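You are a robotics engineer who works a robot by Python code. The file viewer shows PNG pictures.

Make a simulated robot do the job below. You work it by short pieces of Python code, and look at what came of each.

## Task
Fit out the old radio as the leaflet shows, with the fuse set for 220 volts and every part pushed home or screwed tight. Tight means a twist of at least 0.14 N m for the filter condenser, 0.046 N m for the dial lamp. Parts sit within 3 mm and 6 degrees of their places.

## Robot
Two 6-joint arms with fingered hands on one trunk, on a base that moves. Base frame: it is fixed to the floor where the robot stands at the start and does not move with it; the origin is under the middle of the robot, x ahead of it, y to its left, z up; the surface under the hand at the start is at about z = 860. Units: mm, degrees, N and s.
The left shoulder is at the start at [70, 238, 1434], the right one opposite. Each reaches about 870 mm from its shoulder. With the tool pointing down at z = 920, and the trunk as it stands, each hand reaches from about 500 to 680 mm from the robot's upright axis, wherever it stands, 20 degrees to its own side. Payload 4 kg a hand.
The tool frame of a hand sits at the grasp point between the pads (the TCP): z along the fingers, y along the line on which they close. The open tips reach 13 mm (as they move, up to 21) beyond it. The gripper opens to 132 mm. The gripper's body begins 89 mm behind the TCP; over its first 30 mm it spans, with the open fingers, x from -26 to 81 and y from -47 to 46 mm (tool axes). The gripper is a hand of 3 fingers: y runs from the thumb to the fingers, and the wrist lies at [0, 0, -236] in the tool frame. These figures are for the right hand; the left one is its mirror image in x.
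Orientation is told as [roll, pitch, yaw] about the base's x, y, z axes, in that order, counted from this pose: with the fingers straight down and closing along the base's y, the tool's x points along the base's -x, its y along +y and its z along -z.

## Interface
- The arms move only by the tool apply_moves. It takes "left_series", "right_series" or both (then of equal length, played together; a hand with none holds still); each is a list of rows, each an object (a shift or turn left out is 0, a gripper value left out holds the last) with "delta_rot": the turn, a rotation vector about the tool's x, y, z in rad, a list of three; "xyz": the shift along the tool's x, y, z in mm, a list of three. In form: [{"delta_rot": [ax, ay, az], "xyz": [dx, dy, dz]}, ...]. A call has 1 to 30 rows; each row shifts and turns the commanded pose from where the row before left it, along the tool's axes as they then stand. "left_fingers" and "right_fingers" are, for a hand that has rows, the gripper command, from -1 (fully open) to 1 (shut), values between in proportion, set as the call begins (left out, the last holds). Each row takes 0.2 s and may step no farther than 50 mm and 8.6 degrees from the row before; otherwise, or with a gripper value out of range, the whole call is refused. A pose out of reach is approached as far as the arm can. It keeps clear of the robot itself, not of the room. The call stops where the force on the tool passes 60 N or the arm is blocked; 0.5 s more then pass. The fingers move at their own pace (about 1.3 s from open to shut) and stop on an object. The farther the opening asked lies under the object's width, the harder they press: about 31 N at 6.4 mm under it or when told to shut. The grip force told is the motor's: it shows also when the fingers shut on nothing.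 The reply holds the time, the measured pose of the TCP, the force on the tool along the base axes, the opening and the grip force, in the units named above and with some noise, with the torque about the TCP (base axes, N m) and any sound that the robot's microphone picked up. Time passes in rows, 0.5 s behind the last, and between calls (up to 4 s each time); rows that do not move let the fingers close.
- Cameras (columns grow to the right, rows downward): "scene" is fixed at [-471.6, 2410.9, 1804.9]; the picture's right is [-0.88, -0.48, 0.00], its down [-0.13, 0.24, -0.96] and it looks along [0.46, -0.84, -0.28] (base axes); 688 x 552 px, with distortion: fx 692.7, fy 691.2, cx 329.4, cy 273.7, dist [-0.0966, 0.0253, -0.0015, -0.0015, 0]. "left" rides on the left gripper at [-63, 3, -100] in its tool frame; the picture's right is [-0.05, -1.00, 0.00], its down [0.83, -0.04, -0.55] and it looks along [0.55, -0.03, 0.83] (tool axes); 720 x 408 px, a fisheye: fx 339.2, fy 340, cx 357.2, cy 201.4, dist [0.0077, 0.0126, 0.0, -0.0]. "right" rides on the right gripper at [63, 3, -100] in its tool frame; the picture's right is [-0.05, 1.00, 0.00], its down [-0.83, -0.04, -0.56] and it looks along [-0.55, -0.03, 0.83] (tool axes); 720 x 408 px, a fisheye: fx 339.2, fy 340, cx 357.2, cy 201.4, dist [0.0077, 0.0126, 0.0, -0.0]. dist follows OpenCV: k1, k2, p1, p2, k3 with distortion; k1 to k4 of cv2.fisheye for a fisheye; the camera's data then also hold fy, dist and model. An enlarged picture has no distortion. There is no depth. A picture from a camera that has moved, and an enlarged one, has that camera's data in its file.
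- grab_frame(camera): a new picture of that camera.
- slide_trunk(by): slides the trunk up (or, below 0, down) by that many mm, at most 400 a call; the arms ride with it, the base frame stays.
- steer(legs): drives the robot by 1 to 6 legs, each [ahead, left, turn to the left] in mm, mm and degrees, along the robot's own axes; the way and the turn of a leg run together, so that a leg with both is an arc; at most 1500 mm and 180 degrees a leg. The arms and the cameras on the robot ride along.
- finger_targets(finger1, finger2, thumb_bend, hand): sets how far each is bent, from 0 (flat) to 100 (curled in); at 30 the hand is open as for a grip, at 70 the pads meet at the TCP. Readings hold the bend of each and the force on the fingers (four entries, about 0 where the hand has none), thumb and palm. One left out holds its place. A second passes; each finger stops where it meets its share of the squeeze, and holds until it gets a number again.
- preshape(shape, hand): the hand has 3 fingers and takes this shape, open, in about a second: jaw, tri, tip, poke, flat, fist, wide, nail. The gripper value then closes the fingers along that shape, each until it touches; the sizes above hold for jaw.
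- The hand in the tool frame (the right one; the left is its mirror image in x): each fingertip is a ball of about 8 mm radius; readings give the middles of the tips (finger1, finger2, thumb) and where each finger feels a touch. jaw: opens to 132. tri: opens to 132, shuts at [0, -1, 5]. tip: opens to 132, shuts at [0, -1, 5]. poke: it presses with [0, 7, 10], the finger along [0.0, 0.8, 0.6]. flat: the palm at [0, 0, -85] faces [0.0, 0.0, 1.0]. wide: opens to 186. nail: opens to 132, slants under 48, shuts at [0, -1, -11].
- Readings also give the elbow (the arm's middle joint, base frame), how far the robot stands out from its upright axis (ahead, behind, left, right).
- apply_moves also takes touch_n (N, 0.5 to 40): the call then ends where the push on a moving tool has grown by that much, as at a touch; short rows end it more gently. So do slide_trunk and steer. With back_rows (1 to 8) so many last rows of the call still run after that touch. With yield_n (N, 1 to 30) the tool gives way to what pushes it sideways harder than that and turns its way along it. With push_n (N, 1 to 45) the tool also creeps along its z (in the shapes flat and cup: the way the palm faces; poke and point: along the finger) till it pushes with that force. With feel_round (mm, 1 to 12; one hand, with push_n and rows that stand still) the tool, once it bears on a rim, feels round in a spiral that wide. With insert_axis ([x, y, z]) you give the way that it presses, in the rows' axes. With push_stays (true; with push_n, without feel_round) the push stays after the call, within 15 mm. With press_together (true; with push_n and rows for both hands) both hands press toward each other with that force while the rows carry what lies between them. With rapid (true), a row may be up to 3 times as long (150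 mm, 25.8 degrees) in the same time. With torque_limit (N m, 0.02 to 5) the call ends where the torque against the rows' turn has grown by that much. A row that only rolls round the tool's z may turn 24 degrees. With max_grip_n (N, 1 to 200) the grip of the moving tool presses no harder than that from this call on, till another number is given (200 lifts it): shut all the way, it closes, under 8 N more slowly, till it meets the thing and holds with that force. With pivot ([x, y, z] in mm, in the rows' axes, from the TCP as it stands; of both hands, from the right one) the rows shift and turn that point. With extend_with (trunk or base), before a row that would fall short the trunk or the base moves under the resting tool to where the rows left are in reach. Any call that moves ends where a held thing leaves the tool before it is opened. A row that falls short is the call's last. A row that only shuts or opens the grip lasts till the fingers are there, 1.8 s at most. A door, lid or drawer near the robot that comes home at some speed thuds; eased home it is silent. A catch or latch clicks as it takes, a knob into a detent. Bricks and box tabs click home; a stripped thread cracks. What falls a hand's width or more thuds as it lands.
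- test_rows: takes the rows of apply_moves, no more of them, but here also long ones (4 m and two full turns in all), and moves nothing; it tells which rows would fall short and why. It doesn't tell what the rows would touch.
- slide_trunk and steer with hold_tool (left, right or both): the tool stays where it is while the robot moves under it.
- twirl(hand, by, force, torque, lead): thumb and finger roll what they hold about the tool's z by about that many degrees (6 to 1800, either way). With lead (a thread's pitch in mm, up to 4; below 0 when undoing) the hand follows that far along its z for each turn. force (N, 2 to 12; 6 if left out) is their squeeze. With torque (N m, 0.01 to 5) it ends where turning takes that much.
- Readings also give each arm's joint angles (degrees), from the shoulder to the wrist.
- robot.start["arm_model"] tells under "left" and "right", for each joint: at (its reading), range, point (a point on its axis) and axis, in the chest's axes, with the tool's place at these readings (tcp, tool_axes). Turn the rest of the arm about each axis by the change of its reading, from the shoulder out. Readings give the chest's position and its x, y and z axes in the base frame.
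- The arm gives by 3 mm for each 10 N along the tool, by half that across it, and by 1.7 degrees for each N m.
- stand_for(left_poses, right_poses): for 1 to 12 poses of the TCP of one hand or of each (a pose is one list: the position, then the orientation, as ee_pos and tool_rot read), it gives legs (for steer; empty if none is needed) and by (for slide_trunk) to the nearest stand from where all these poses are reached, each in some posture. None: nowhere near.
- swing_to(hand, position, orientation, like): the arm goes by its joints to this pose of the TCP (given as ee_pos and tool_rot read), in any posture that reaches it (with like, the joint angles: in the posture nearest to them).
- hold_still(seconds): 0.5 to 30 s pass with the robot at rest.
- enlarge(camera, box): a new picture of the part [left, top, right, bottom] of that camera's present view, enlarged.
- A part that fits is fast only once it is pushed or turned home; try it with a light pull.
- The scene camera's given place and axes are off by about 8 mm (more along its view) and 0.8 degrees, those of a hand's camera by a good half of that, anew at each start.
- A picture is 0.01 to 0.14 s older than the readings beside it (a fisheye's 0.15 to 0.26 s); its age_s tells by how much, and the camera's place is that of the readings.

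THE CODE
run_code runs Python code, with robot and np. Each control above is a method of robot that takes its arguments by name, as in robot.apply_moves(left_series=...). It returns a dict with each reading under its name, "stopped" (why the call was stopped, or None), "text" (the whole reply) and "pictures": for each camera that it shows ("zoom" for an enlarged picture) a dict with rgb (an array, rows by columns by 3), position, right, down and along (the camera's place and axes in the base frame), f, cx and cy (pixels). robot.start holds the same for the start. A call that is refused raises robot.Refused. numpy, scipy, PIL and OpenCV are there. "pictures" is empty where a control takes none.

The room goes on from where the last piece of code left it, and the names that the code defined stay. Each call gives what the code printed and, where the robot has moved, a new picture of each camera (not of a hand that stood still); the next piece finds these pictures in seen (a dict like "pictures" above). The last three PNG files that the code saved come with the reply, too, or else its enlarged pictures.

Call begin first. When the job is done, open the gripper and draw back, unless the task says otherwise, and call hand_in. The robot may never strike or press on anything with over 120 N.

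Request:
begin()

```text
The code runs in /workdir/runs/start0.
t: 0.0
left_ee_pos: [613.1, 97.9, 1112.7]
left_tool_rot: [0.1, 0.0, -0.1]
left_force: [-0.3, 0.5, 0.2]
left_moment: [-0.02, 0.02, 0.01]
left_width: 131.9
left_gripper_force: 0.1
left_shape: jaw
left_bend: [30.0, 30.0, 30.0]
left_finger forces: [0.0, 0.0, 0.0, 0.1, 0.0, 0.1]
left_fingertips: [[-12.2, 73.5, 4.9], [12.6, 73.9, 5.4], [0.2, -75.2, 4.4]]
left_joint angles: [45.9, -15.1, 0.0, 68.5, -10.9, -114.7, 96.3]
left_elbow: [309.7, 149.9, 1239.8]
right_ee_pos: [439.6, -275.3, 988.8]
right_tool_rot: [0.2, 0.2, -0.1]
right_force: [-1.0, -0.1, -0.3]
right_moment: [0.04, 0.0, 0.02]
right_width: 131.9
right_gripper_force: 0.1
right_shape: jaw
right_bend: [30.0, 30.0, 30.0]
right_finger forces: [0.0, 0.0, 0.1, 0.0, 0.0, 0.0]
right_fingertips: [[11.6, 74.5, 4.8], [-11.9, 74.1, 5.7], [-0.8, -75.2, 4.5]]
right_joint angles: [6.9, 4.7, 0.0, 108.4, 4.4, -115.3, -88.4]
right_elbow: [136.2, -263.5, 1122.3]
trunk travel left (down, up): [-880.0, 60.0]
robot x, y, heading: [2.2, 0.2, -0.1]
stands out: [700.0, 235.0, 284.0, 361.0]
chest position: [5.0, -20.6, 1435.5]
chest axes: [[1.0, 0.0, -0.0028], [0.0, 0.9999, 0.0148], [0.0028, -0.0148, 0.9999]]
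at 0 s; pictures: scene, right, left
```

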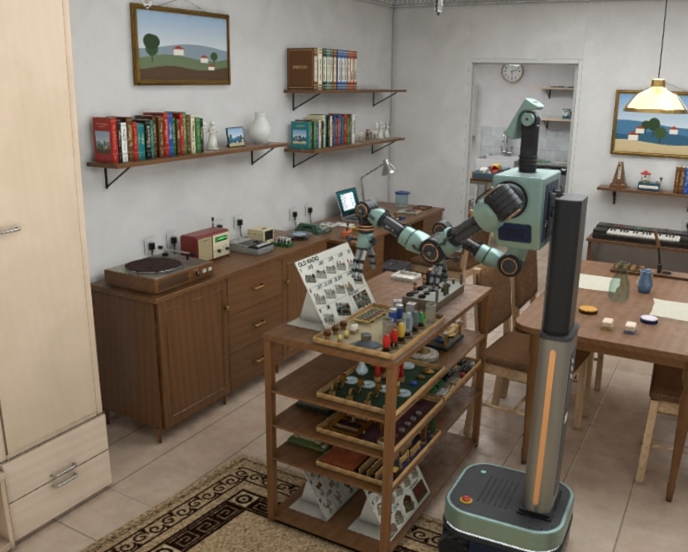

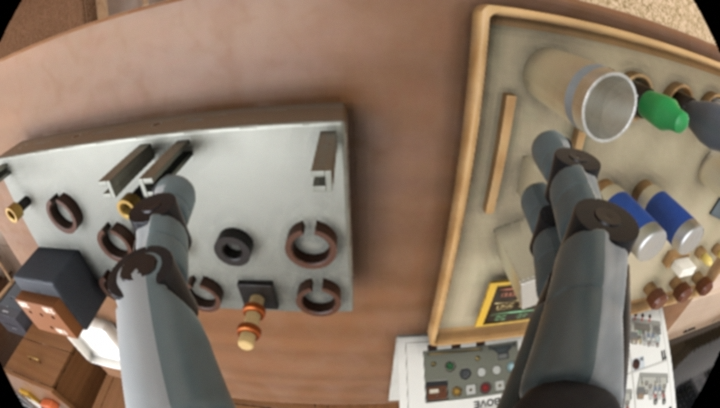

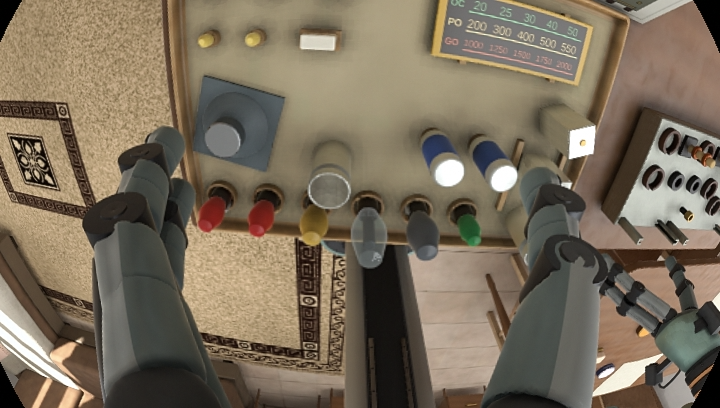

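```python
import json
from PIL import Image
print(robot.start.keys())
for k,v in robot.start['pictures'].items():
    print(k,{a:b for a,b in v.items() if a!='rgb'})
print(robot.start['arm_model'])
r=robot.enlarge(camera='scene',box=[280,230,400,340])
Image.fromarray(r['pictures']['zoom']['rgb']).save('a.png')
r=robot.enlarge(camera='scene',box=[300,260,490,380])
Image.fromarray(r['pictures']['zoom']['rgb']).save('b.png')
print({a:b for a,b in r['pictures']['zoom'].items() if a!='rgb'}, r['pictures']['zoom']['rgb'].shape)
```

```text
dict_keys(['stopped', 'text', 't', 'left_ee_pos', 'left_tool_rot', 'left_force', 'left_moment', 'left_width', 'left_gripper_force', 'left_shape', 'left_bend', 'left_finger forces', 'left_fingertips', 'left_joint angles', 'left_elbow', 'right_ee_pos', 'right_tool_rot', 'right_force', 'right_moment', 'right_width', 'right_gripper_force', 'right_shape', 'right_bend', 'right_finger forces', 'right_fingertips', 'right_joint angles', 'right_elbow', 'trunk travel left (down, up)', 'robot x, y, heading', 'stands out', 'chest position', 'chest axes', 'pictures', 'arm_model'])
scene {'position': array([-471.6, 2410.9, 1804.9]), 'right': array([-0.8765, -0.4814,  0.    ]), 'down': array([-0.1327,  0.2416, -0.9613]), 'along': array([ 0.4628, -0.8426, -0.2756]), 'f': 692.7, 'cx': 329.4, 'cy': 273.7, 'fy': 691.2, 'dist': array([-0.0966,  0.0253, -0.0015, -0.0015,  0.    ]), 'model': 'radial', 'age_s': 0.064}
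right {'position': array([ 377.8, -271.7, 1089.8]), 'right': array([0.0564, 0.9984, 0.0034]), 'down': array([ 0.8322, -0.0489,  0.5522]), 'along': array([ 0.5515, -0.0282, -0.8337]), 'f': 339.2, 'cx': 357.2, 'cy': 201.4, 'fy': 340.0, 'dist': array([ 0.0077,  0.0126,  0.    , -0.    ]), 'model': 'fisheye', 'age_s': 0.186}
left {'position': array([ 674.6,  100.2, 1212.8]), 'right': array([ 0.0519, -0.9986, -0.0038]), 'down': array([-0.8312, -0.0453,  0.5542]), 'along': array([-0.5537, -0.0257, -0.8324]), 'f': 339.2, 'cx': 357.2, 'cy': 201.4, 'fy': 340.0, 'dist': array([ 0.0077,  0.0126,  0.    , -0.    ]), 'model': 'fisheye', 'age_s': 0.23}
{'left': {'at': [45.88, -15.14, 0.0, 68.54, -10.85, -114.71, 96.26], 'range': [[-66.0, 170.0], [-23.0, 147.0], [0.0, 0.0], [2.0, 144.0], [-164.0, 164.0], [-115.0, 115.0], [-172.0, 172.0]], 'point': [[66.1, 189.1, -4.4], [66.1, 258.9, -5.4], [132.9, 232.8, -69.5], [309.5, 172.3, -197.4], [412.2, 155.6, -180.8], [605.3, 136.5, -89.4], [605.6, 135.0, -144.4]], 'axis': [[0.0, -0.9999, 0.0148], [0.6942, 0.0106, 0.7197], [0.0, 0.0, 0.0], [-0.188, -0.9625, 0.1956], [-0.9003, 0.0893, -0.426], [-0.1107, -0.9935, 0.0257], [-0.006, 0.0266, 0.9996]], 'slides': [False, False, False, False, False, False, False], 'tcp': [606.7, 130.2, -325.7], 'tool_axes': [[-1.0, 0.0016, -0.0061], [0.0017, 0.9996, -0.0265], [0.006, -0.0266, -0.9996]]}, 'right': {'at': [6.92, 4.66, 0.0, 108.43, 4.38, -115.32, -88.44], 'range': [[-66.0, 170.0], [-23.0, 147.0], [0.0, 0.0], [2.0, 144.0], [-164.0, 164.0], [-115.0, 115.0], [-172.0, 172.0]], 'point': [[66.0, -146.6, 0.6], [66.0, -216.4, 1.6], [77.9, -225.6, -93.4], [135.1, -247.1, -311.3], [239.1, -246.6, -294.9], [432.7, -239.7, -202.8], [432.9, -241.2, -257.8]], 'axis': [[0.0, -0.9999, 0.0148], [-0.9924, -0.0018, -0.1232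], [0.0, 0.0, 0.0], [-0.0101, -0.9954, 0.0954], [0.9026, 0.032, 0.4292], [0.0229, -0.9994, 0.0265], [0.0024, -0.0264, -0.9996]], 'slides': [False, False, False, False, False, False, False], 'tcp': [433.3, -245.9, -439.0], 'tool_axes': [[-1.0, 0.0044, -0.0025], [0.0044, 0.9996, -0.0264], [0.0024, -0.0264, -0.9996]]}}
{'position': array([-471.6, 2410.9, 1804.9]), 'right': array([-0.8765, -0.4814,  0.    ]), 'down': array([-0.1327,  0.2416, -0.9613]), 'along': array([ 0.4628, -0.8426, -0.2756]), 'f': 2488.3, 'cx': 105.8, 'cy': 105.4, 'age_s': 0.064} (548, 688, 3)
at 0 s; pictures: a.png, b.png
```

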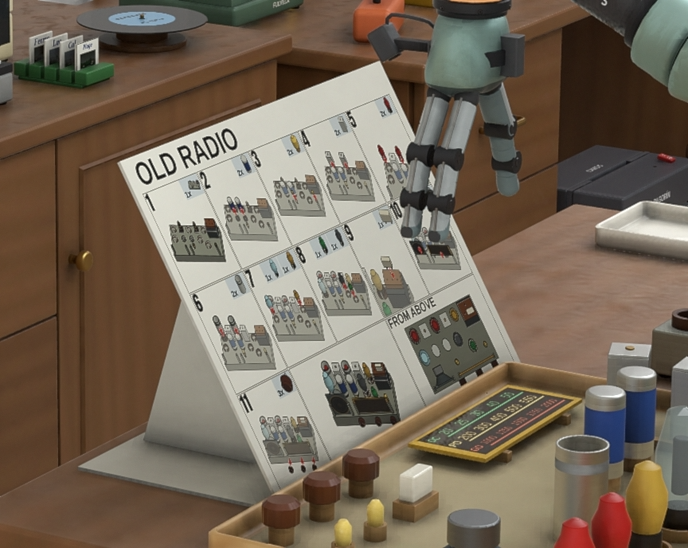

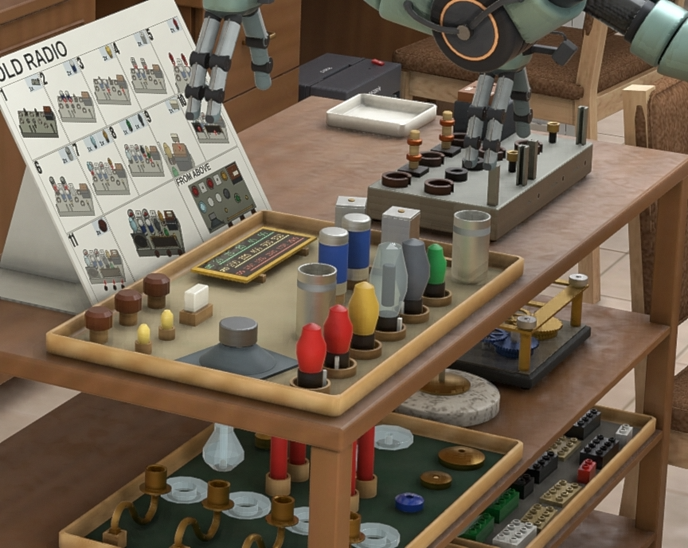

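```python
lib = r'''
import numpy as np, cv2, time
from PIL import Image, ImageDraw
from scipy.spatial.transform import Rotation as Rot
R0=np.diag([-1.,1,-1])
def rpy2R(r): return Rot.from_euler('xyz',r,degrees=True).as_matrix()@R0
def R2rpy(R): return Rot.from_matrix(R@R0.T).as_euler('xyz',degrees=True)
def proj(pic,P):
    P=np.atleast_2d(np.array(P,float))-np.array(pic['position'])
    x=P@np.array(pic['right']);y=P@np.array(pic['down']);z=P@np.array(pic['along'])
    m=pic.get('model');f=pic['f'];fy=pic.get('fy',f)
    if m=='fisheye':
        r=np.hypot(x,y)+1e-9;th=np.arctan2(r,z);k=pic['dist']
        td=th*(1+k[0]*th**2+k[1]*th**4+k[2]*th**6+k[3]*th**8)
        u,v=td*x/r,td*y/r
    elif m=='radial':
        a,b=x/z,y/z;r2=a*a+b*b;k1,k2,p1,p2,k3=pic['dist']
        c=1+k1*r2+k2*r2**2+k3*r2**3
        u=a*c+2*p1*a*b+p2*(r2+2*a*a);v=b*c+p1*(r2+2*b*b)+2*p2*a*b
    else: u,v=x/z,y/z
    return np.stack([f*u+pic['cx'],fy*v+pic['cy']],1)
def ray(pic,uv):
    m=pic.get('model');f=pic['f'];fy=pic.get('fy',f)
    u=(uv[0]-pic['cx'])/f;v=(uv[1]-pic['cy'])/fy
    if m=='fisheye':
        td=np.hypot(u,v)+1e-12;k=pic['dist'];th=td
        for i in range(20): th=td/(1+k[0]*th**2+k[1]*th**4)
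        d=np.array([np.sin(th)*u/td,np.sin(th)*v/td,np.cos(th)])
    elif m=='radial':
        p=cv2.undistortPoints(np.array([[[u,v]]],float),np.eye(3),np.array(pic['dist']))[0,0]
        d=np.array([p[0],p[1],1])
    else: d=np.array([u,v,1.])
    d=d[0]*np.array(pic['right'])+d[1]*np.array(pic['down'])+d[2]*np.array(pic['along'])
    return np.array(pic['position'],float),d/np.linalg.norm(d)
def onz(pic,uv,z):
    o,d=ray(pic,uv);return o+d*(z-o[2])/d[2]
def tri(obs):
    A=np.zeros((3,3));b=np.zeros(3);rs=[ray(p,uv) for p,uv in obs]
    for o,d in rs:
        M=np.eye(3)-np.outer(d,d);A+=M;b+=M@o
    X=np.linalg.solve(A,b)
    return X,[round(float(np.linalg.norm(np.cross(X-o,d))),1) for o,d in rs]
'''
open('lib0.py','w').write(lib)
exec(lib)
P0=robot.start['pictures']
r=robot.enlarge(camera='left',box=[170,0,630,270]); Image.fromarray(r['pictures']['zoom']['rgb']).save('a.png')
print({a:b for a,b in r['pictures']['zoom'].items() if a!='rgb'}, r['pictures']['zoom']['rgb'].shape)
r=robot.enlarge(camera='right',box=[0,90,380,370]); Image.fromarray(r['pictures']['zoom']['rgb']).save('b.png')
print({a:b for a,b in r['pictures']['zoom'].items() if a!='rgb'}, r['pictures']['zoom']['rgb'].shape)
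print(r['text'])
for uv in [(350,310),(347,122),(10,158)]: print(onz(P0['right'],uv,905))
for uv in [(480,10),(430,345)]: print(onz(P0['right'],uv,875))
for uv in [(395,338),(663,310)]: print(onz(P0['right'],uv,860))
for uv in [(190,235),(627,20)]: print(onz(P0['left'],uv,875))
import time
```

```text
{'position': array([ 674.6,  100.2, 1212.8]), 'right': array([ 0.0519, -0.9986, -0.0038]), 'down': array([-0.8312, -0.0453,  0.5542]), 'along': array([-0.5537, -0.0257, -0.8324]), 'f': 378.0, 'cx': 265.9, 'cy': 477.8, 'age_s': 0.23} (720, 720, 3)
{'position': array([ 377.8, -271.7, 1089.8]), 'right': array([0.0564, 0.9984, 0.0034]), 'down': array([ 0.8322, -0.0489,  0.5522]), 'along': array([ 0.5515, -0.0282, -0.8337]), 'f': 267.2, 'cx': 573.0, 'cy': 146.7, 'age_s': 0.186} (720, 720, 3)
0.79 times; it has an f, cx and cy of its own
[ 611.9656724  -290.50802549  905.        ]
[ 445.17133858 -280.72724125  905.        ]
[ 435.94214054 -583.0463071   905.        ]
[ 382.49058553 -194.89972918  875.        ]
[ 726.6420839  -204.89178621  875.        ]
[ 728.46746782 -245.21414391  860.        ]
[778.68757761 222.65804586 860.        ]
[380.41827642 322.01668679 875.        ]
[ 712.68690435 -202.79611027  875.        ]
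at 0 s; pictures: a.png, b.png
```

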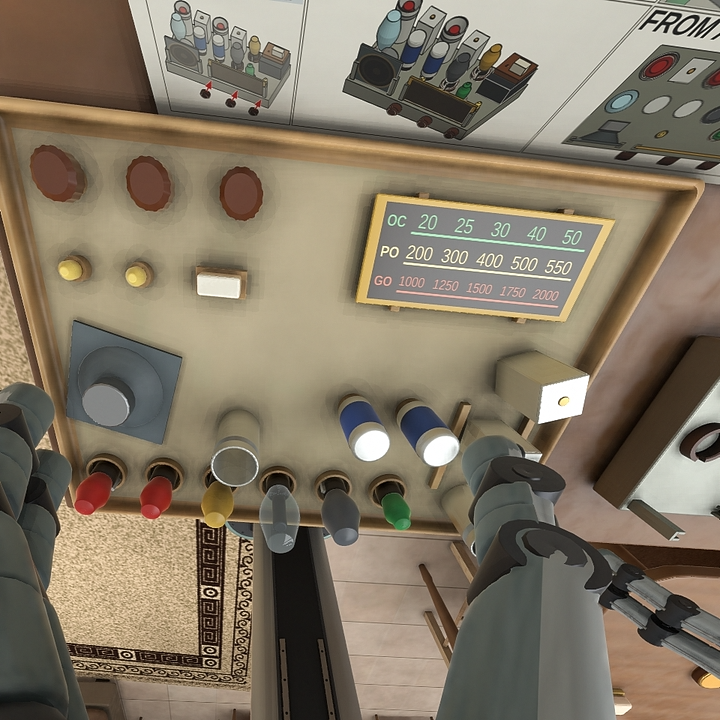

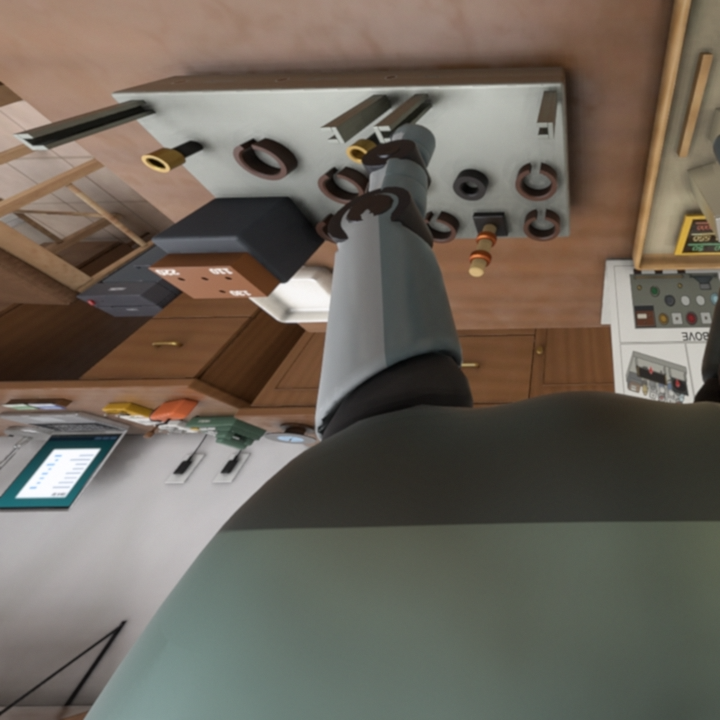

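```python
lib1 = r'''
S={'r':robot.start}
def upd(r):
    if 'left_ee_pos' in r: S['r']=r
    return r
def pose(h):
    r=S['r'];return np.array(r[h+'_ee_pos'],float),rpy2R(r[h+'_tool_rot'])
def brief(h,r=None):
    r=r or S['r']
    print(h,'pos',r[h+'_ee_pos'],'rot',r[h+'_tool_rot'],'F',r[h+'_force'],'M',r[h+'_moment'],'w',r[h+'_width'],'g',r[h+'_gripper_force'],'stop:',r['stopped'])
    ex=[l for l in r['text'].split('\n') if not (l.startswith(('left_','right_','t:','trunk travel','robot x','stands out','chest')))]
    if ex: print('   >>',' | '.join(ex))
def mkrows(p0,Ra,p1,Rb,step=40,rstep=7,n=None):
    rv=Rot.from_matrix(Ra.T@Rb).as_rotvec()
    if n is None: n=int(max(1,np.ceil(np.linalg.norm(p1-p0)/step),np.ceil(np.degrees(np.linalg.norm(rv))/rstep)))
    rows=[];R=Ra.copy();dR=Rot.from_rotvec(rv/n).as_matrix()
    for i in range(n):
        rows.append({'xyz':[float(v) for v in R.T@((p1-p0)/n)],'delta_rot':[float(v) for v in rv/n]});R=R@dR
    return rows
def asR(R,h):
    if R is None: return pose(h)[1]
    R=np.array(R,float)
    return rpy2R(R) if R.shape==(3,) else R
def am(h,rows,fingers=None,**kw):
    a={h+'_series':rows}
    if fingers is not None: a[h+'_fingers']=float(fingers)
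    return upd(robot.apply_moves(**a,**kw))
def goto(h,p,R=None,step=40,rstep=7,fingers=None,q=False,**kw):
    p0,Ra=pose(h);Rb=asR(R,h);p=np.array(p,float)
    rows=mkrows(p0,Ra,p,Rb,step,rstep)
    for i in range(0,len(rows),30):
        r=am(h,rows[i:i+30],fingers,**kw)
        if r['stopped']: break
    if not q or r['stopped']: brief(h)
    return r
def test(h,p,R=None):
    p0,Ra=pose(h);rows=mkrows(p0,Ra,np.array(p,float),asR(R,h),45,8)
    if len(rows)>30: rows=mkrows(p0,Ra,np.array(p,float),asR(R,h),n=30)
    print(robot.test_rows(**{h+'_series':rows})['text'])
def zoom(cam,box,name=None,rot=0):
    p=robot.enlarge(camera=cam,box=[int(round(b)) for b in box])['pictures']['zoom']
    if name: Image.fromarray(np.rot90(p['rgb'],rot//90).copy()).save(name)
    return p
def grab(cam):
    return robot.grab_frame(camera=cam)['pictures'][cam]
'''
open('lib1.py','w').write(lib1);exec(lib1)
for uv in [(294,262),(347,243)]:
    o,d=ray(P0['scene'],uv)
    for x in (850,900,950): print(uv,(o+d*(x-o[0])/d[0]).round())
test('left',[600,20,1130],[0,-85,0])
```

```text
(294, 262) [ 850.  280. 1133.]
(294, 262) [ 900.  199. 1107.]
(294, 262) [ 950.  119. 1082.]
(347, 243) [ 850. -152. 1115.]
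(347, 243) [ 900. -249. 1089.]
(347, 243) [ 950. -345. 1063.]
left hand would fall short: row 1, 2, 3, 4, 5, 6, 7, 8, 9, 10, 11 (row 1: the arm would meet the robot's body; short by 3.0 mm and 3.0 degrees; no clear posture reaches the last pose from here; it does with the base -141.0 mm ahead and -141.0 to the left; with extend_with the robot looks for a place from which the rows are in reach)
left fingertips at the last pose, as now bent (base frame): [[604.0, 95.0, 1141.0], [602.0, 95.0, 1118.0], [602.0, -54.0, 1129.0]]
at 0 s; pictures: scene
```

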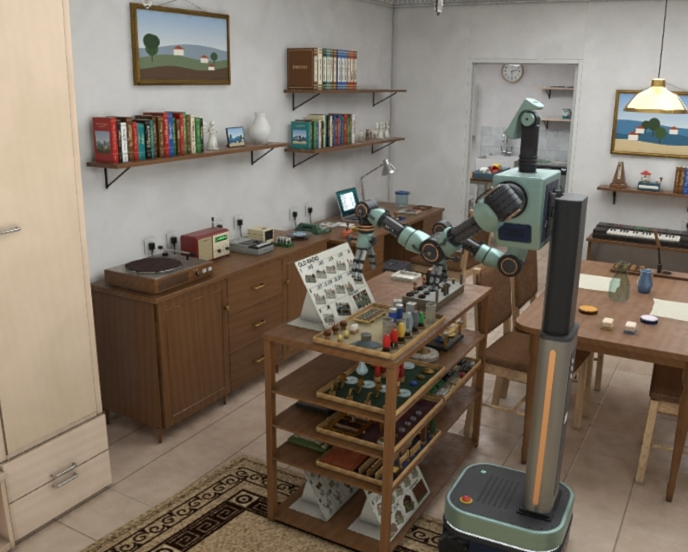

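```python
lib2 = r'''
from scipy.optimize import least_squares
AM=robot.start['arm_model']
def fk_chest(h,q,pts=False):
    m=AM[h];R=np.eye(3);t=np.zeros(3);J=[]
    for i in range(7):
        pt=np.array(m['point'][i]);J.append(R@pt+t)
        ax=np.array(m['axis'][i])
        if np.linalg.norm(ax)<.5: continue
        Ri=Rot.from_rotvec(ax/np.linalg.norm(ax)*np.radians(q[i]-m['at'][i])).as_matrix()
        t=t+R@(pt-Ri@pt);R=R@Ri
    p=R@np.array(m['tcp'])+t;Rt=R@np.array(m['tool_axes']).T
    return (p,Rt,np.array(J)) if pts else (p,Rt)
def chest():
    r=S['r'];return np.array(r['chest position']),np.array(r['chest axes']).T
def fk(h,q,C=None):
    c,A=C or chest();p,R,J=fk_chest(h,q,True);return c+A@p,A@R,c+J@A.T
def ik(h,p,R,q0=None,C=None):
    R=asR(R,h);idx=[0,1,3,4,5,6];rg=np.array(AM[h]['range'])[idx]
    q0=np.array(S['r'][h+'_joint angles'] if q0 is None else q0,float)
    def f(x):
        q=np.zeros(7);q[idx]=x;pp,RR,_=fk(h,q,C)
        return np.r_[pp-p,200*Rot.from_matrix(R.T@RR).as_rotvec()]
    s=least_squares(f,np.clip(q0[idx],rg[:,0]+.01,rg[:,1]-.01),bounds=(rg[:,0],rg[:,1]))
    q=np.zeros(7);q[idx]=s.x
    return q.round(1),round(float(np.linalg.norm(s.fun)),1)
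'''
open('lib2.py','w').write(lib2);exec(lib2)
print(fk('left',S['r']['left_joint angles']))
for p,R in [([640,130,1130],[0,-85,0]),([660,100,1130],[0,-85,-20]),([660,0,1130],[0,-85,-30]),([660,-80,1130],[0,-85,-40])]:
    q,e=ik('left',np.array(p),R);print(p,q,e,fk('left',q)[2][3].round());test('left',p,R)
```

```text
(array([ 610.93208891,  114.99622151, 1109.98201847]), array([[-1.00001867e+00,  1.82516036e-04,  3.14133041e-03],
       [ 2.51960228e-04,  9.99908830e-01, -1.04167868e-02],
       [-3.19859965e-03, -1.03262159e-02, -9.99926115e-01]]), array([[  71.08768   ,  168.54621   , 1433.71404   ],
       [  71.08486843,  238.35403   , 1433.74718003],
       [ 137.74054789,  213.27014335, 1369.0913278 ],
       [ 314.05688076,  154.82028398, 1239.84733576],
       [ 416.81491014,  137.90485676, 1255.86713514],
       [ 610.2078711 ,  117.47060208, 1346.35925031],
       [ 610.35060844,  116.86101686, 1291.3408039 ]]))
[640, 130, 1130] [ -2.5 -22.    0.  101.   -4.1 -13.4  72. ] 0.0 [  88.  118. 1136.]
left hand would fall short: row 2, 3, 4, 5, 6, 7, 8, 9, 10, 11 (row 2: the arm would meet the robot's body; short by 4.0 mm and 7.0 degrees; the last pose is in reach with the trunk moved by -550.0 mm; with extend_with the robot looks for a place from which the rows are in reach)
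left fingertips at the last pose, as now bent (base frame): [[644.0, 205.0, 1142.0], [642.0, 205.0, 1118.0], [642.0, 56.0, 1130.0]]
[660, 100, 1130] [  4.  -10.6   0.   96.6  43.9 -26.3  36.4] 0.0 [ 123.  179. 1122.]
left hand would fall short: row 2, 3, 4, 5, 6, 7, 8, 9, 10, 11 (row 2: the arm would meet the robot's body; short by 4.0 mm and 7.0 degrees; another posture of the arm reaches the last pose; with extend_with the robot looks for a place from which the rows are in reach)
left fingertips at the last pose, as now bent (base frame): [[689.0, 168.0, 1141.0], [687.0, 169.0, 1118.0], [636.0, 29.0, 1129.0]]
[660, 0, 1130] [  7.4 -20.    0.   89.8  48.6 -32.2  22. ] 0.0 [ 139.  129. 1139.]
left hand would fall short: row 2, 3, 4, 5, 6, 7, 8, 9, 10, 11, 12 (row 2: the arm would meet the robot's body; short by 9.0 mm and 7.0 degrees; the last pose is in reach with the trunk moved by -500.0 mm; with extend_with the robot looks for a place from which the rows are in reach)
left fingertips at the last pose, as now bent (base frame): [[700.0, 62.0, 1142.0], [698.0, 63.0, 1118.0], [624.0, -66.0, 1130.0]]
[660, -80, 1130] [ 13.7 -23.    0.   79.2  55.4 -37.9  12.1] 6.2 [ 170.  113. 1154.]
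left hand would fall short: row 1, 2, 3, 4, 5, 6, 7, 8, 9, 10, 11, 12 (row 1: the arm would meet the robot's body; short by 3.0 mm and 1.0 degrees; the last pose is in reach with the trunk moved by -600.0 mm; with extend_with the robot looks for a place from which the rows are in reach)
left fingertips at the last pose, as now bent (base frame): [[710.0, -27.0, 1142.0], [708.0, -25.0, 1118.0], [613.0, -139.0, 1129.0]]
at 0 s; pictures: scene
```

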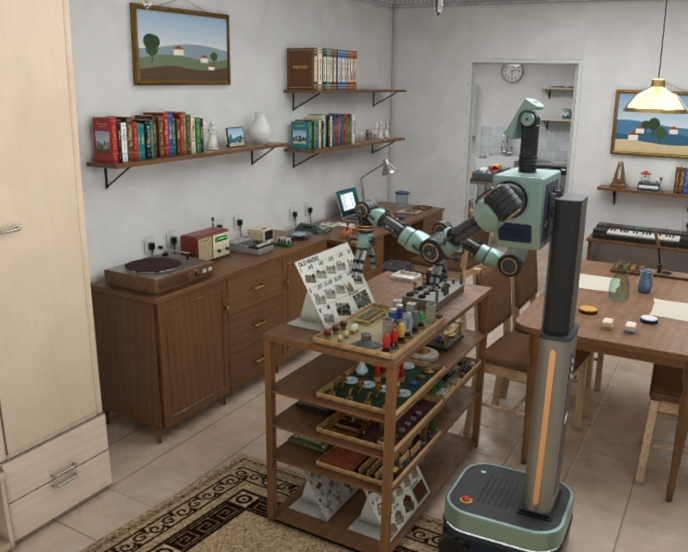

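```python
goto('left',[600,230,1130],[0,-15,0])
test('left',[660,200,1150],[0,-80,-20])
```

```text
left pos [600.4, 232.1, 1130.6] rot [0.1, -15.1, -0.1] F [-0.5, 0.6, -0.3] M [0.04, 0.0, 0.04] w 131.9 g 0.0 stop: None
   >> left joints allow a turn about the tool's z of: [260.0, -80.0]
every row is in reach
left fingertips at the last pose, as now bent (base frame): [[689.0, 266.0, 1160.0], [685.0, 267.0, 1137.0], [636.0, 127.0, 1149.0]]
at 2 s; pictures: scene, left
```

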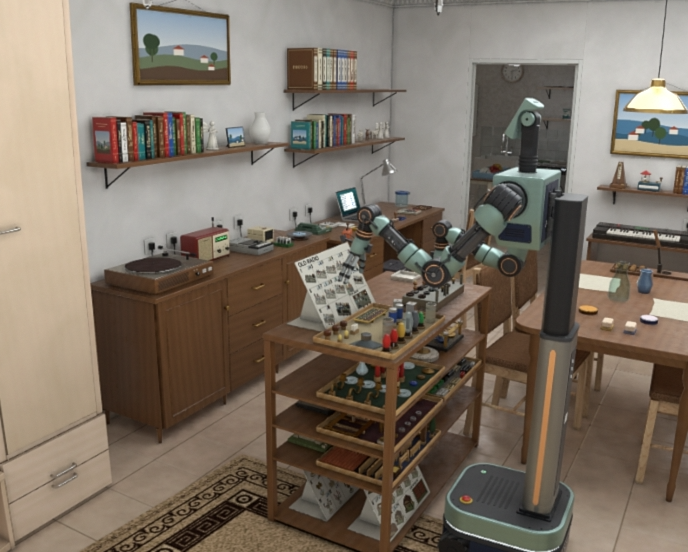

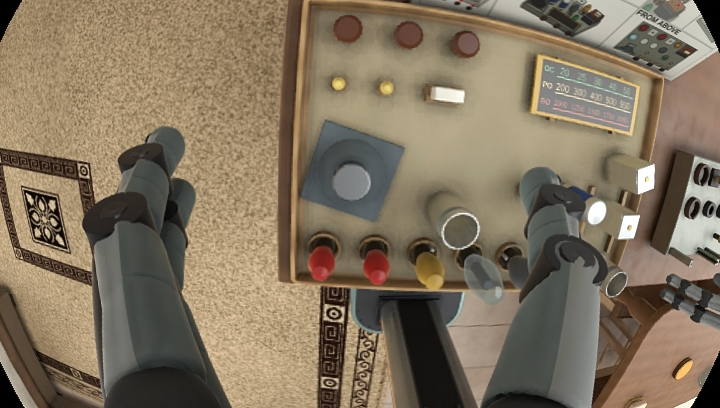

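```python
V={}
V['L0']=P0['left'];V['R0']=P0['right'];V['L1']=seen['left']
r=goto('left',[660,200,1150],[0,-80,-20]);print(r['left_elbow'],r['left_joint angles'])
```

```text
left pos [658.7, 200.5, 1150.4] rot [-0.2, -79.9, -19.8] F [-0.4, -0.2, 0.5] M [-0.02, 0.01, -0.01] w 131.9 g 0.0 stop: None
   >> left joints allow a turn about the tool's z of: [230.0, -110.0]
[125.6, 303.2, 1125.5] [4.7, 11.9, 0.0, 101.9, 47.2, -31.3, 57.0]
at 5 s; pictures: scene, left
```

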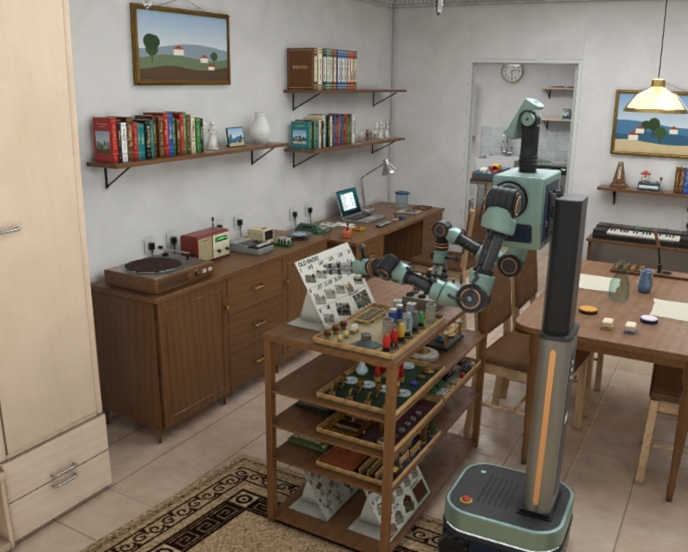

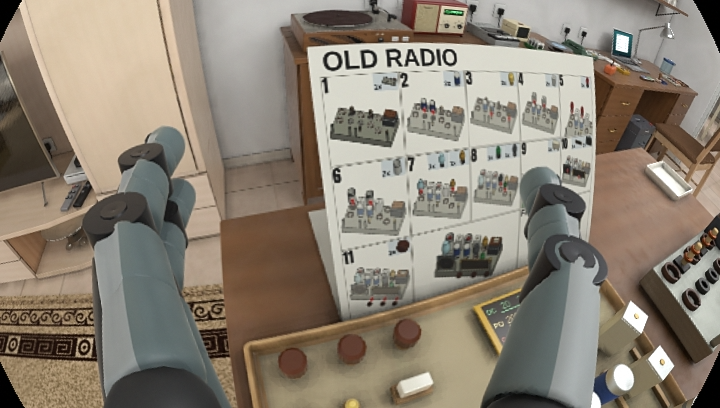

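```python
V['L2']=seen['left']
zoom('left',[318,65,408,155],'a.png');zoom('left',[395,65,475,145],'b.png');zoom('left',[460,65,535,140],'c.png')
for uv,uv2 in [((294,262),(308,47)),((347,243),(594,57))]:
    print(tri([(P0['scene'],uv),(V['L2'],uv2)]))
```

```text
(array([ 926.44354247,  159.81260975, 1104.04548415]), [9.4, 9.4])
(array([ 861.98327277, -211.10164433, 1119.04434715]), [23.9, 23.9])
at 5 s; pictures: a.png, b.png, c.png
```

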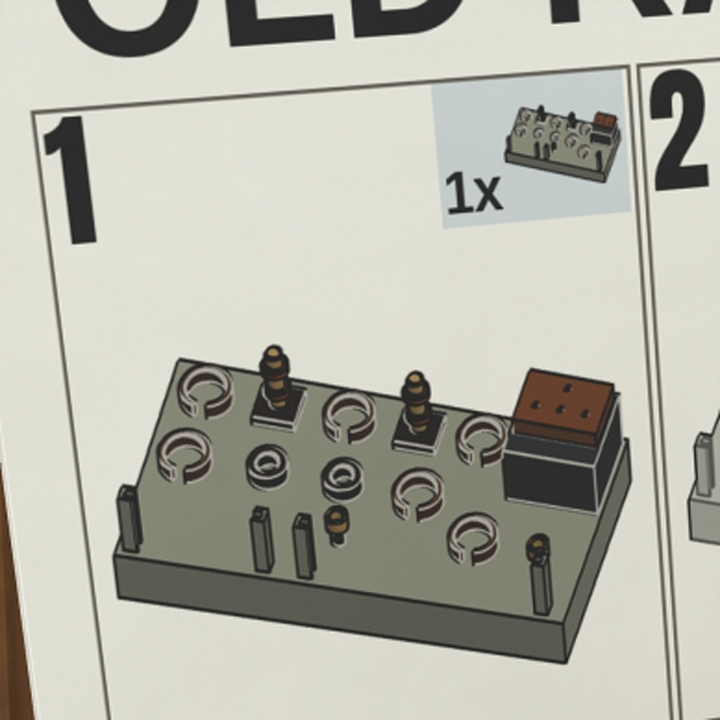

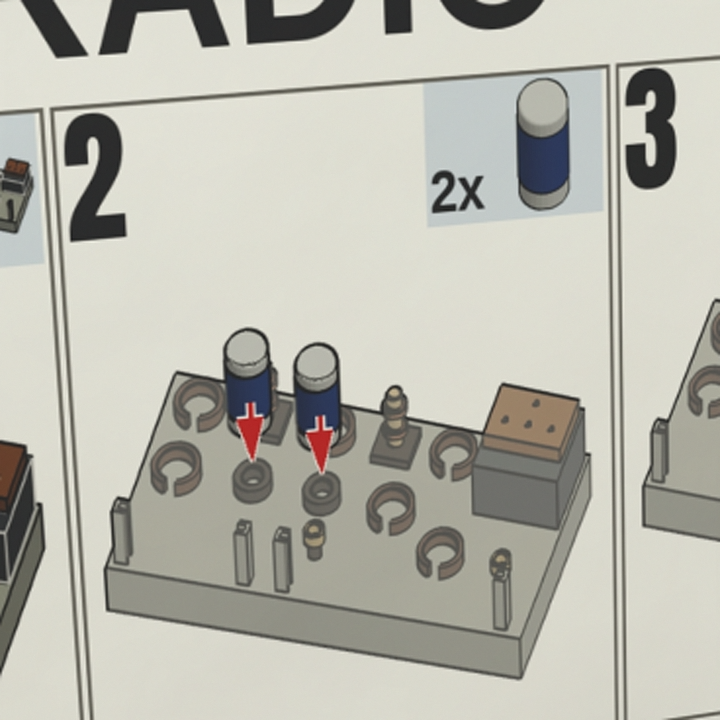

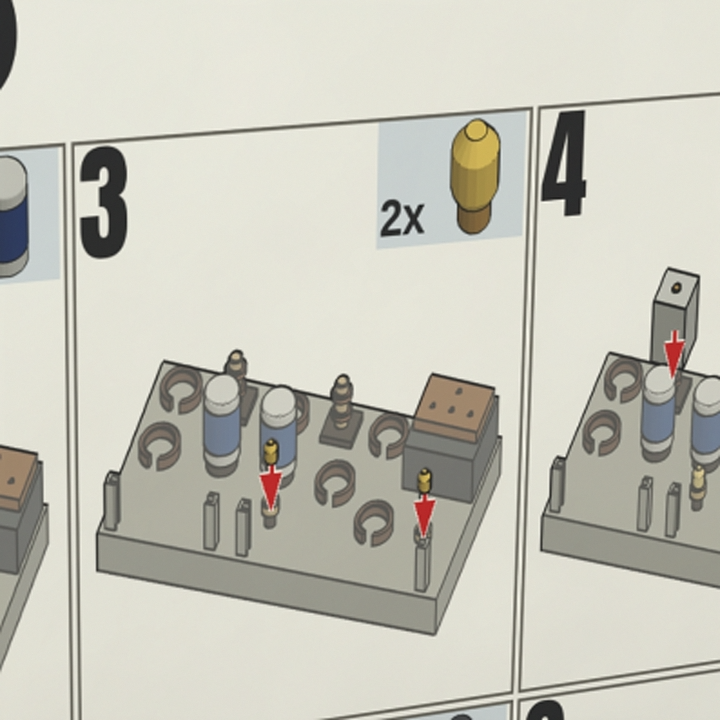

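```python
zoom('left',[328,158,414,244],'a.png');zoom('left',[402,145,482,225],'b.png');zoom('left',[336,236,422,322],'c.png')
```

```text
at 5 s; pictures: a.png, b.png, c.png
```

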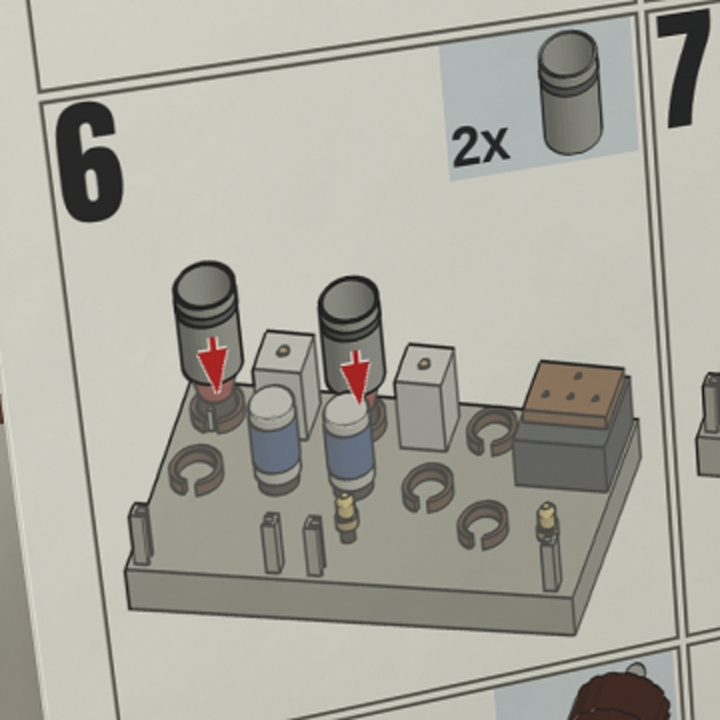

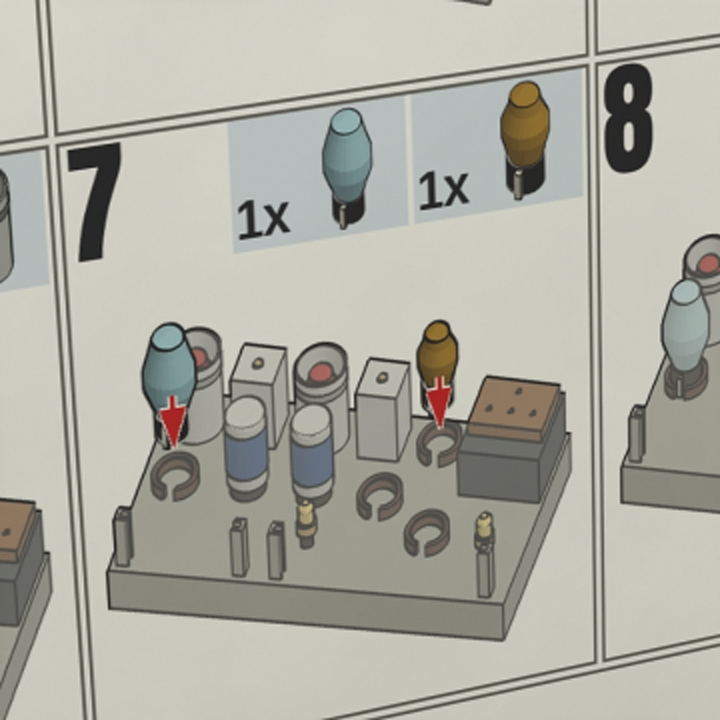

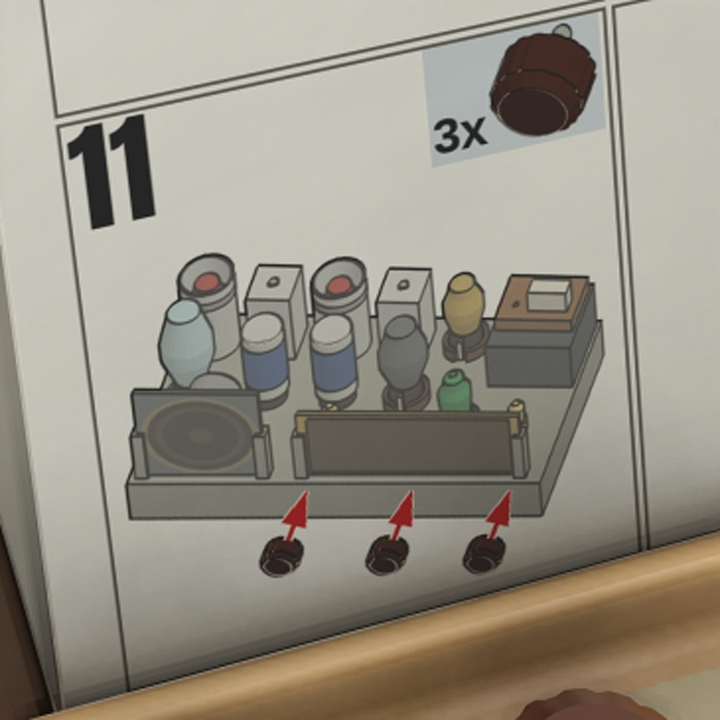

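```python
test('left',[700,90,1150],[0,-80,-42])
r=goto('left',[700,90,1150],[0,-80,-42]);print(r['left_elbow'],r['left_joint angles'])
```

```text
every row is in reach
left fingertips at the last pose, as now bent (base frame): [[754.0, 139.0, 1160.0], [751.0, 141.0, 1136.0], [652.0, 30.0, 1148.0]]
left pos [698.2, 88.4, 1149.2] rot [-0.5, -80.3, -41.1] F [-0.4, -0.6, -0.3] M [0.0, 0.0, 0.0] w 131.9 g 0.0 stop: None
   >> left joints allow a turn about the tool's z of: [200.0, -140.0]
[203.8, 256.2, 1144.7] [20.1, 3.3, 0.0, 82.7, 67.8, -47.3, 27.5]
at 7 s; pictures: scene, left
```

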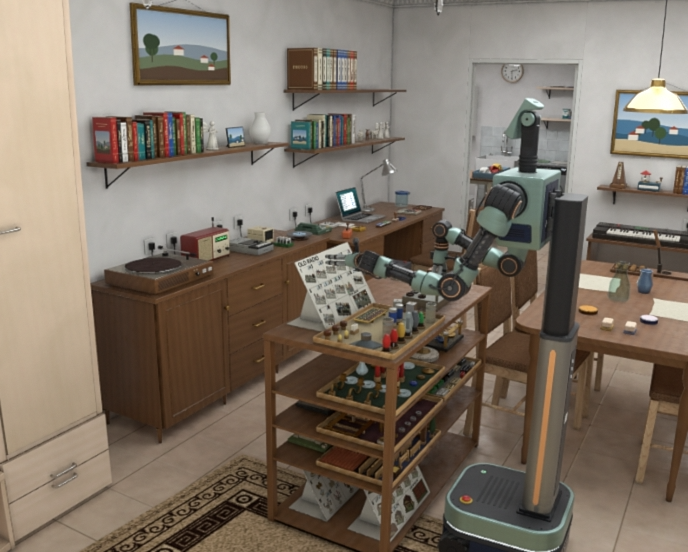

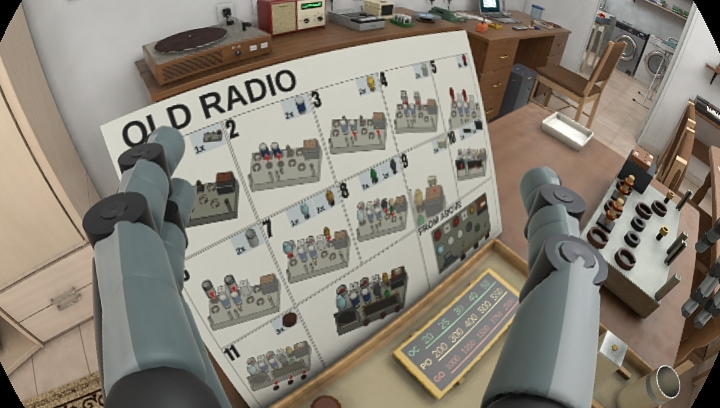

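```python
V['L3']=seen['left']
zoom('left',[380,50,490,160],'a.png');zoom('left',[335,155,425,245],'b.png');zoom('left',[395,115,505,225],'c.png')
for uv,uv2 in [((308,47),(101,126)),((594,57),(465,31))]:
    print(tri([(V['L2'],uv),(V['L3'],uv2)]))
```

```text
(array([ 888.11524476,  166.72361602, 1124.38159073]), [2.0, 2.0])
(array([ 838.15476279, -202.66269264, 1139.42602767]), [0.8, 0.8])
at 7 s; pictures: a.png, b.png, c.png
```

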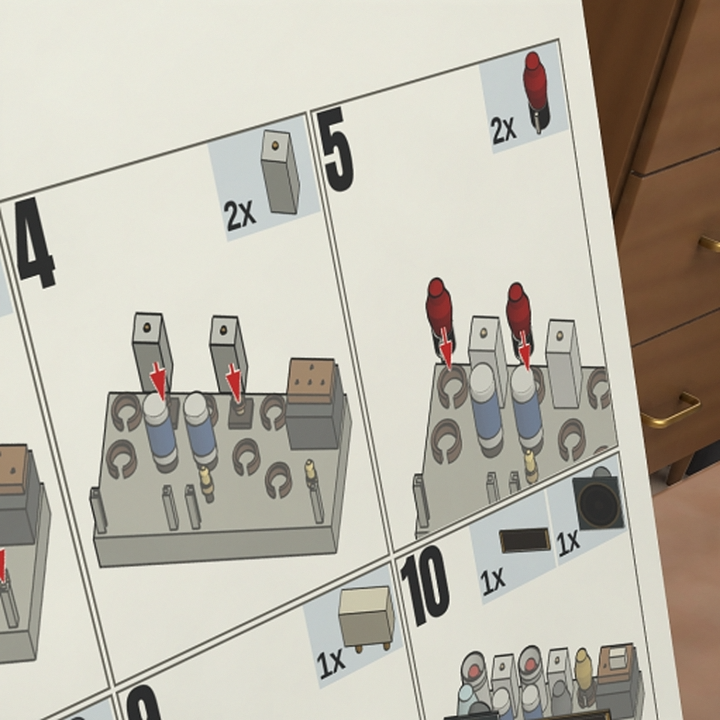

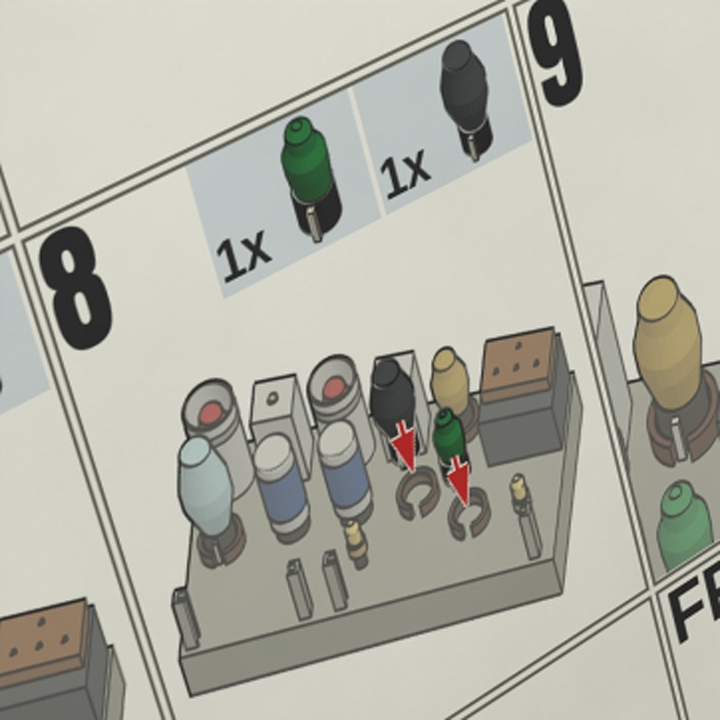

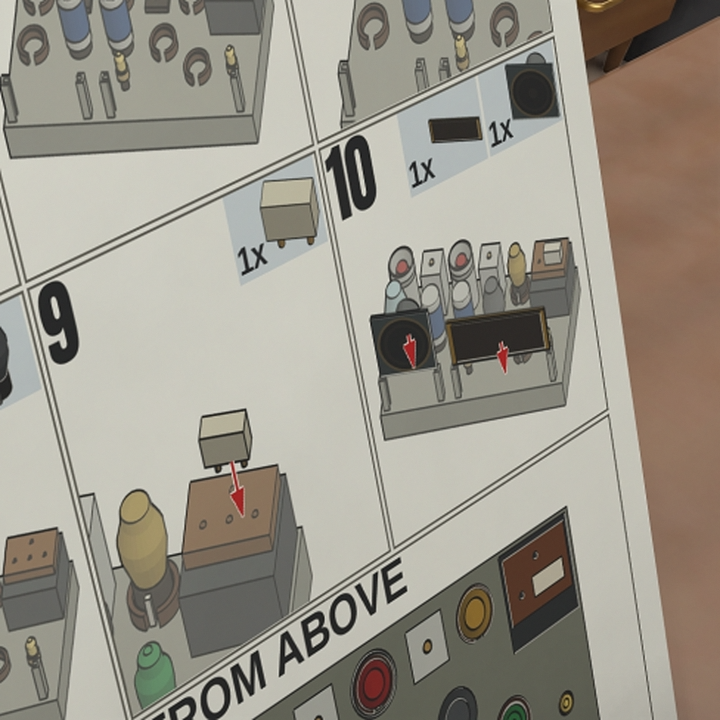

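```python
zoom('left',[320,250,420,350],'a.png');zoom('left',[415,185,510,280],'b.png');zoom('left',[570,140,720,320],'c.png')
```

```text
at 7 s; pictures: a.png, b.png, c.png
```

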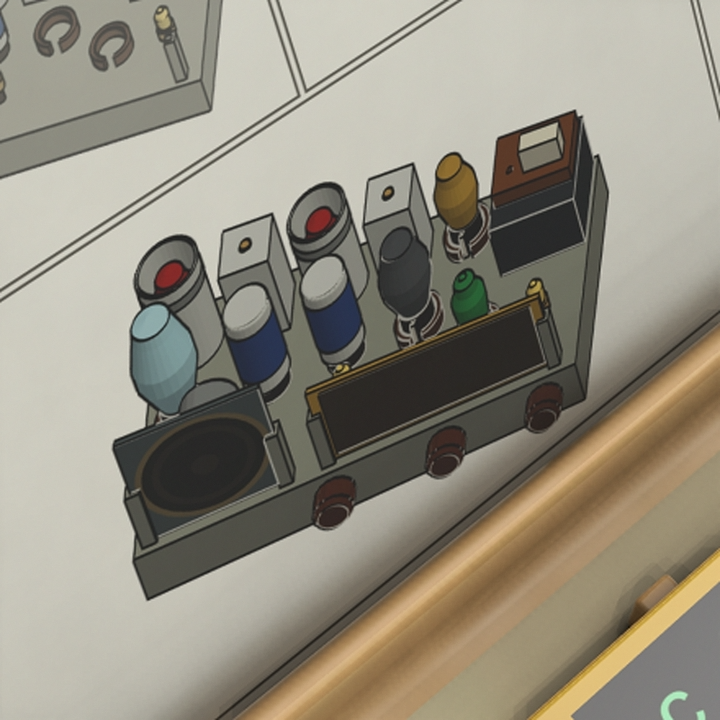

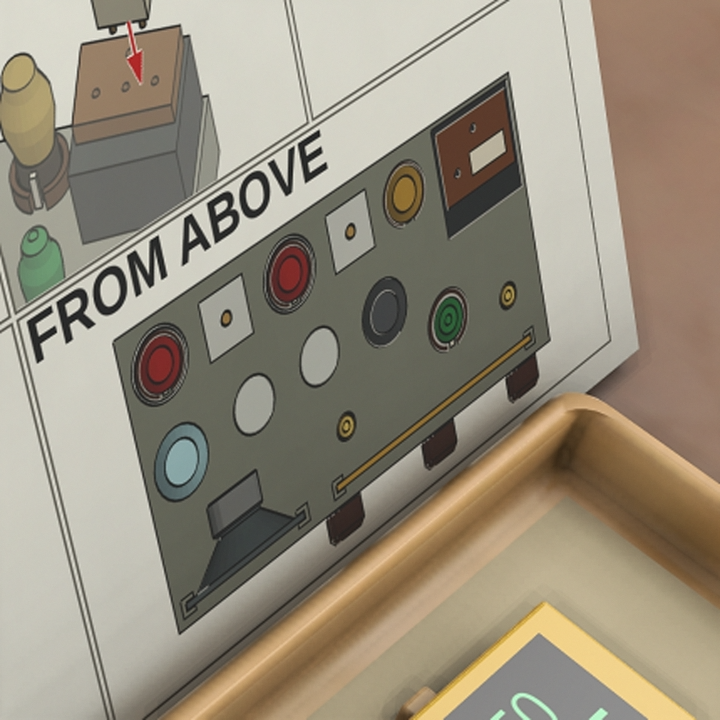

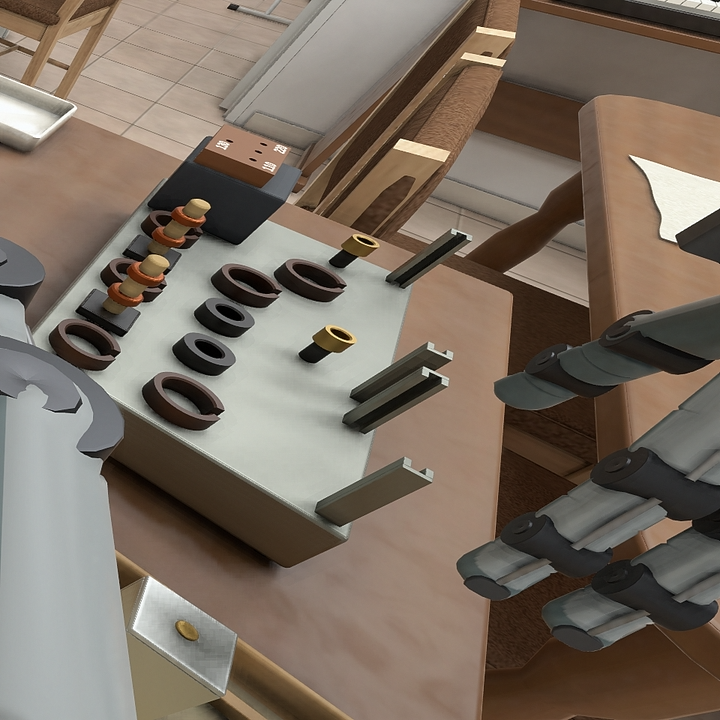

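```python
A=[]
t0=time.time()
for i in range(10):
    r=upd(robot.hold_still(seconds=0.5));A.append(r['left_ee_pos']+r['left_tool_rot']+r['right_ee_pos']+r['right_tool_rot']+r['robot x, y, heading']+r['right_force']+r['right_moment'])
A=np.array(A);np.set_printoptions(precision=2,suppress=True,linewidth=200);print(A.mean(0));print(A.std(0));print(time.time()-t0)
B=[]
for i in range(5):
    rr=robot.grab_frame(camera='right');p=rr['pictures']['right'];B.append(np.r_[p['position'],p['along']*100,p['right']*100])
print(np.array(B));print(rr['text'],rr.keys())
print(r['text'])
```

```text
[ 698.2    88.44 1149.21   -0.5   -80.2   -41.1   437.2  -275.21  990.59    0.3     0.3    -0.2     2.2     0.2    -0.1    -0.17    0.01    0.34   -0.     -0.     -0.01]
[0.04 0.05 0.03 0.   0.   0.   0.   0.03 0.03 0.   0.   0.   0.   0.   0.   0.45 0.59 0.48 0.03 0.02 0.02]
4.305830240249634
[[ 376.1  -272.   1088.7    55.03   -2.81  -83.45    5.74   99.83    0.43]
 [ 376.1  -272.   1088.7    55.03   -2.81  -83.45    5.74   99.83    0.43]
 [ 376.1  -272.   1088.7    55.03   -2.81  -83.45    5.74   99.83    0.43]
 [ 376.1  -272.   1088.7    55.03   -2.81  -83.45    5.74   99.83    0.43]
 [ 376.1  -272.   1088.7    55.03   -2.81  -83.45    5.74   99.83    0.43]]
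taken dict_keys(['stopped', 'text', 'taken', 'pictures'])
t: 11.9
left_ee_pos: [698.2, 88.5, 1149.2]
left_tool_rot: [-0.5, -80.2, -41.1]
left_force: [0.1, 0.1, 0.4]
left_mean force: [-0.21, -0.22, 0.08]
left_moment: [-0.02, 0.02, 0.02]
left_width: 131.9
left_gripper_force: 0.1
left_shape: jaw
left_bend: [30.0, 30.0, 30.0]
left_finger forces: [0.0, 0.1, 0.0, 0.0, 0.1, 0.1]
left_fingertips: [[-12.2, 73.5, 4.9], [12.6, 73.9, 5.4], [0.2, -75.2, 4.4]]
left_joint angles: [20.1, 3.3, 0.0, 82.7, 67.7, -47.3, 27.5]
left_elbow: [203.8, 256.2, 1144.7]
right_ee_pos: [437.2, -275.2, 990.6]
right_tool_rot: [0.3, 0.3, -0.2]
right_force: [-0.4, 0.5, 0.5]
right_mean force: [-0.1, -0.04, -0.29]
right_moment: [-0.04, -0.03, -0.03]
right_width: 131.9
right_gripper_force: 0.1
right_shape: jaw
right_bend: [30.0, 30.0, 30.0]
right_finger forces: [0.0, 0.0, 0.0, 0.0, 0.1, 0.1]
right_fingertips: [[11.6, 74.5, 4.8], [-11.9, 74.1, 5.7], [-0.8, -75.2, 4.5]]
right_joint angles: [7.0, 5.0, 0.0, 108.5, 4.9, -115.5, -88.2]
right_elbow: [139.3, -265.2, 1122.6]
trunk travel left (down, up): [-880.0, 60.0]
robot x, y, heading: [2.2, 0.2, -0.1]
stands out: [765.0, 235.0, 306.0, 361.0]
chest position: [3.2, -21.3, 1436.5]
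chest axes: [[1.0, 0.0, -0.0024], [0.0, 0.9999, 0.0144], [0.0024, -0.0144, 0.9999]]
at 12 s; pictures: scene
```

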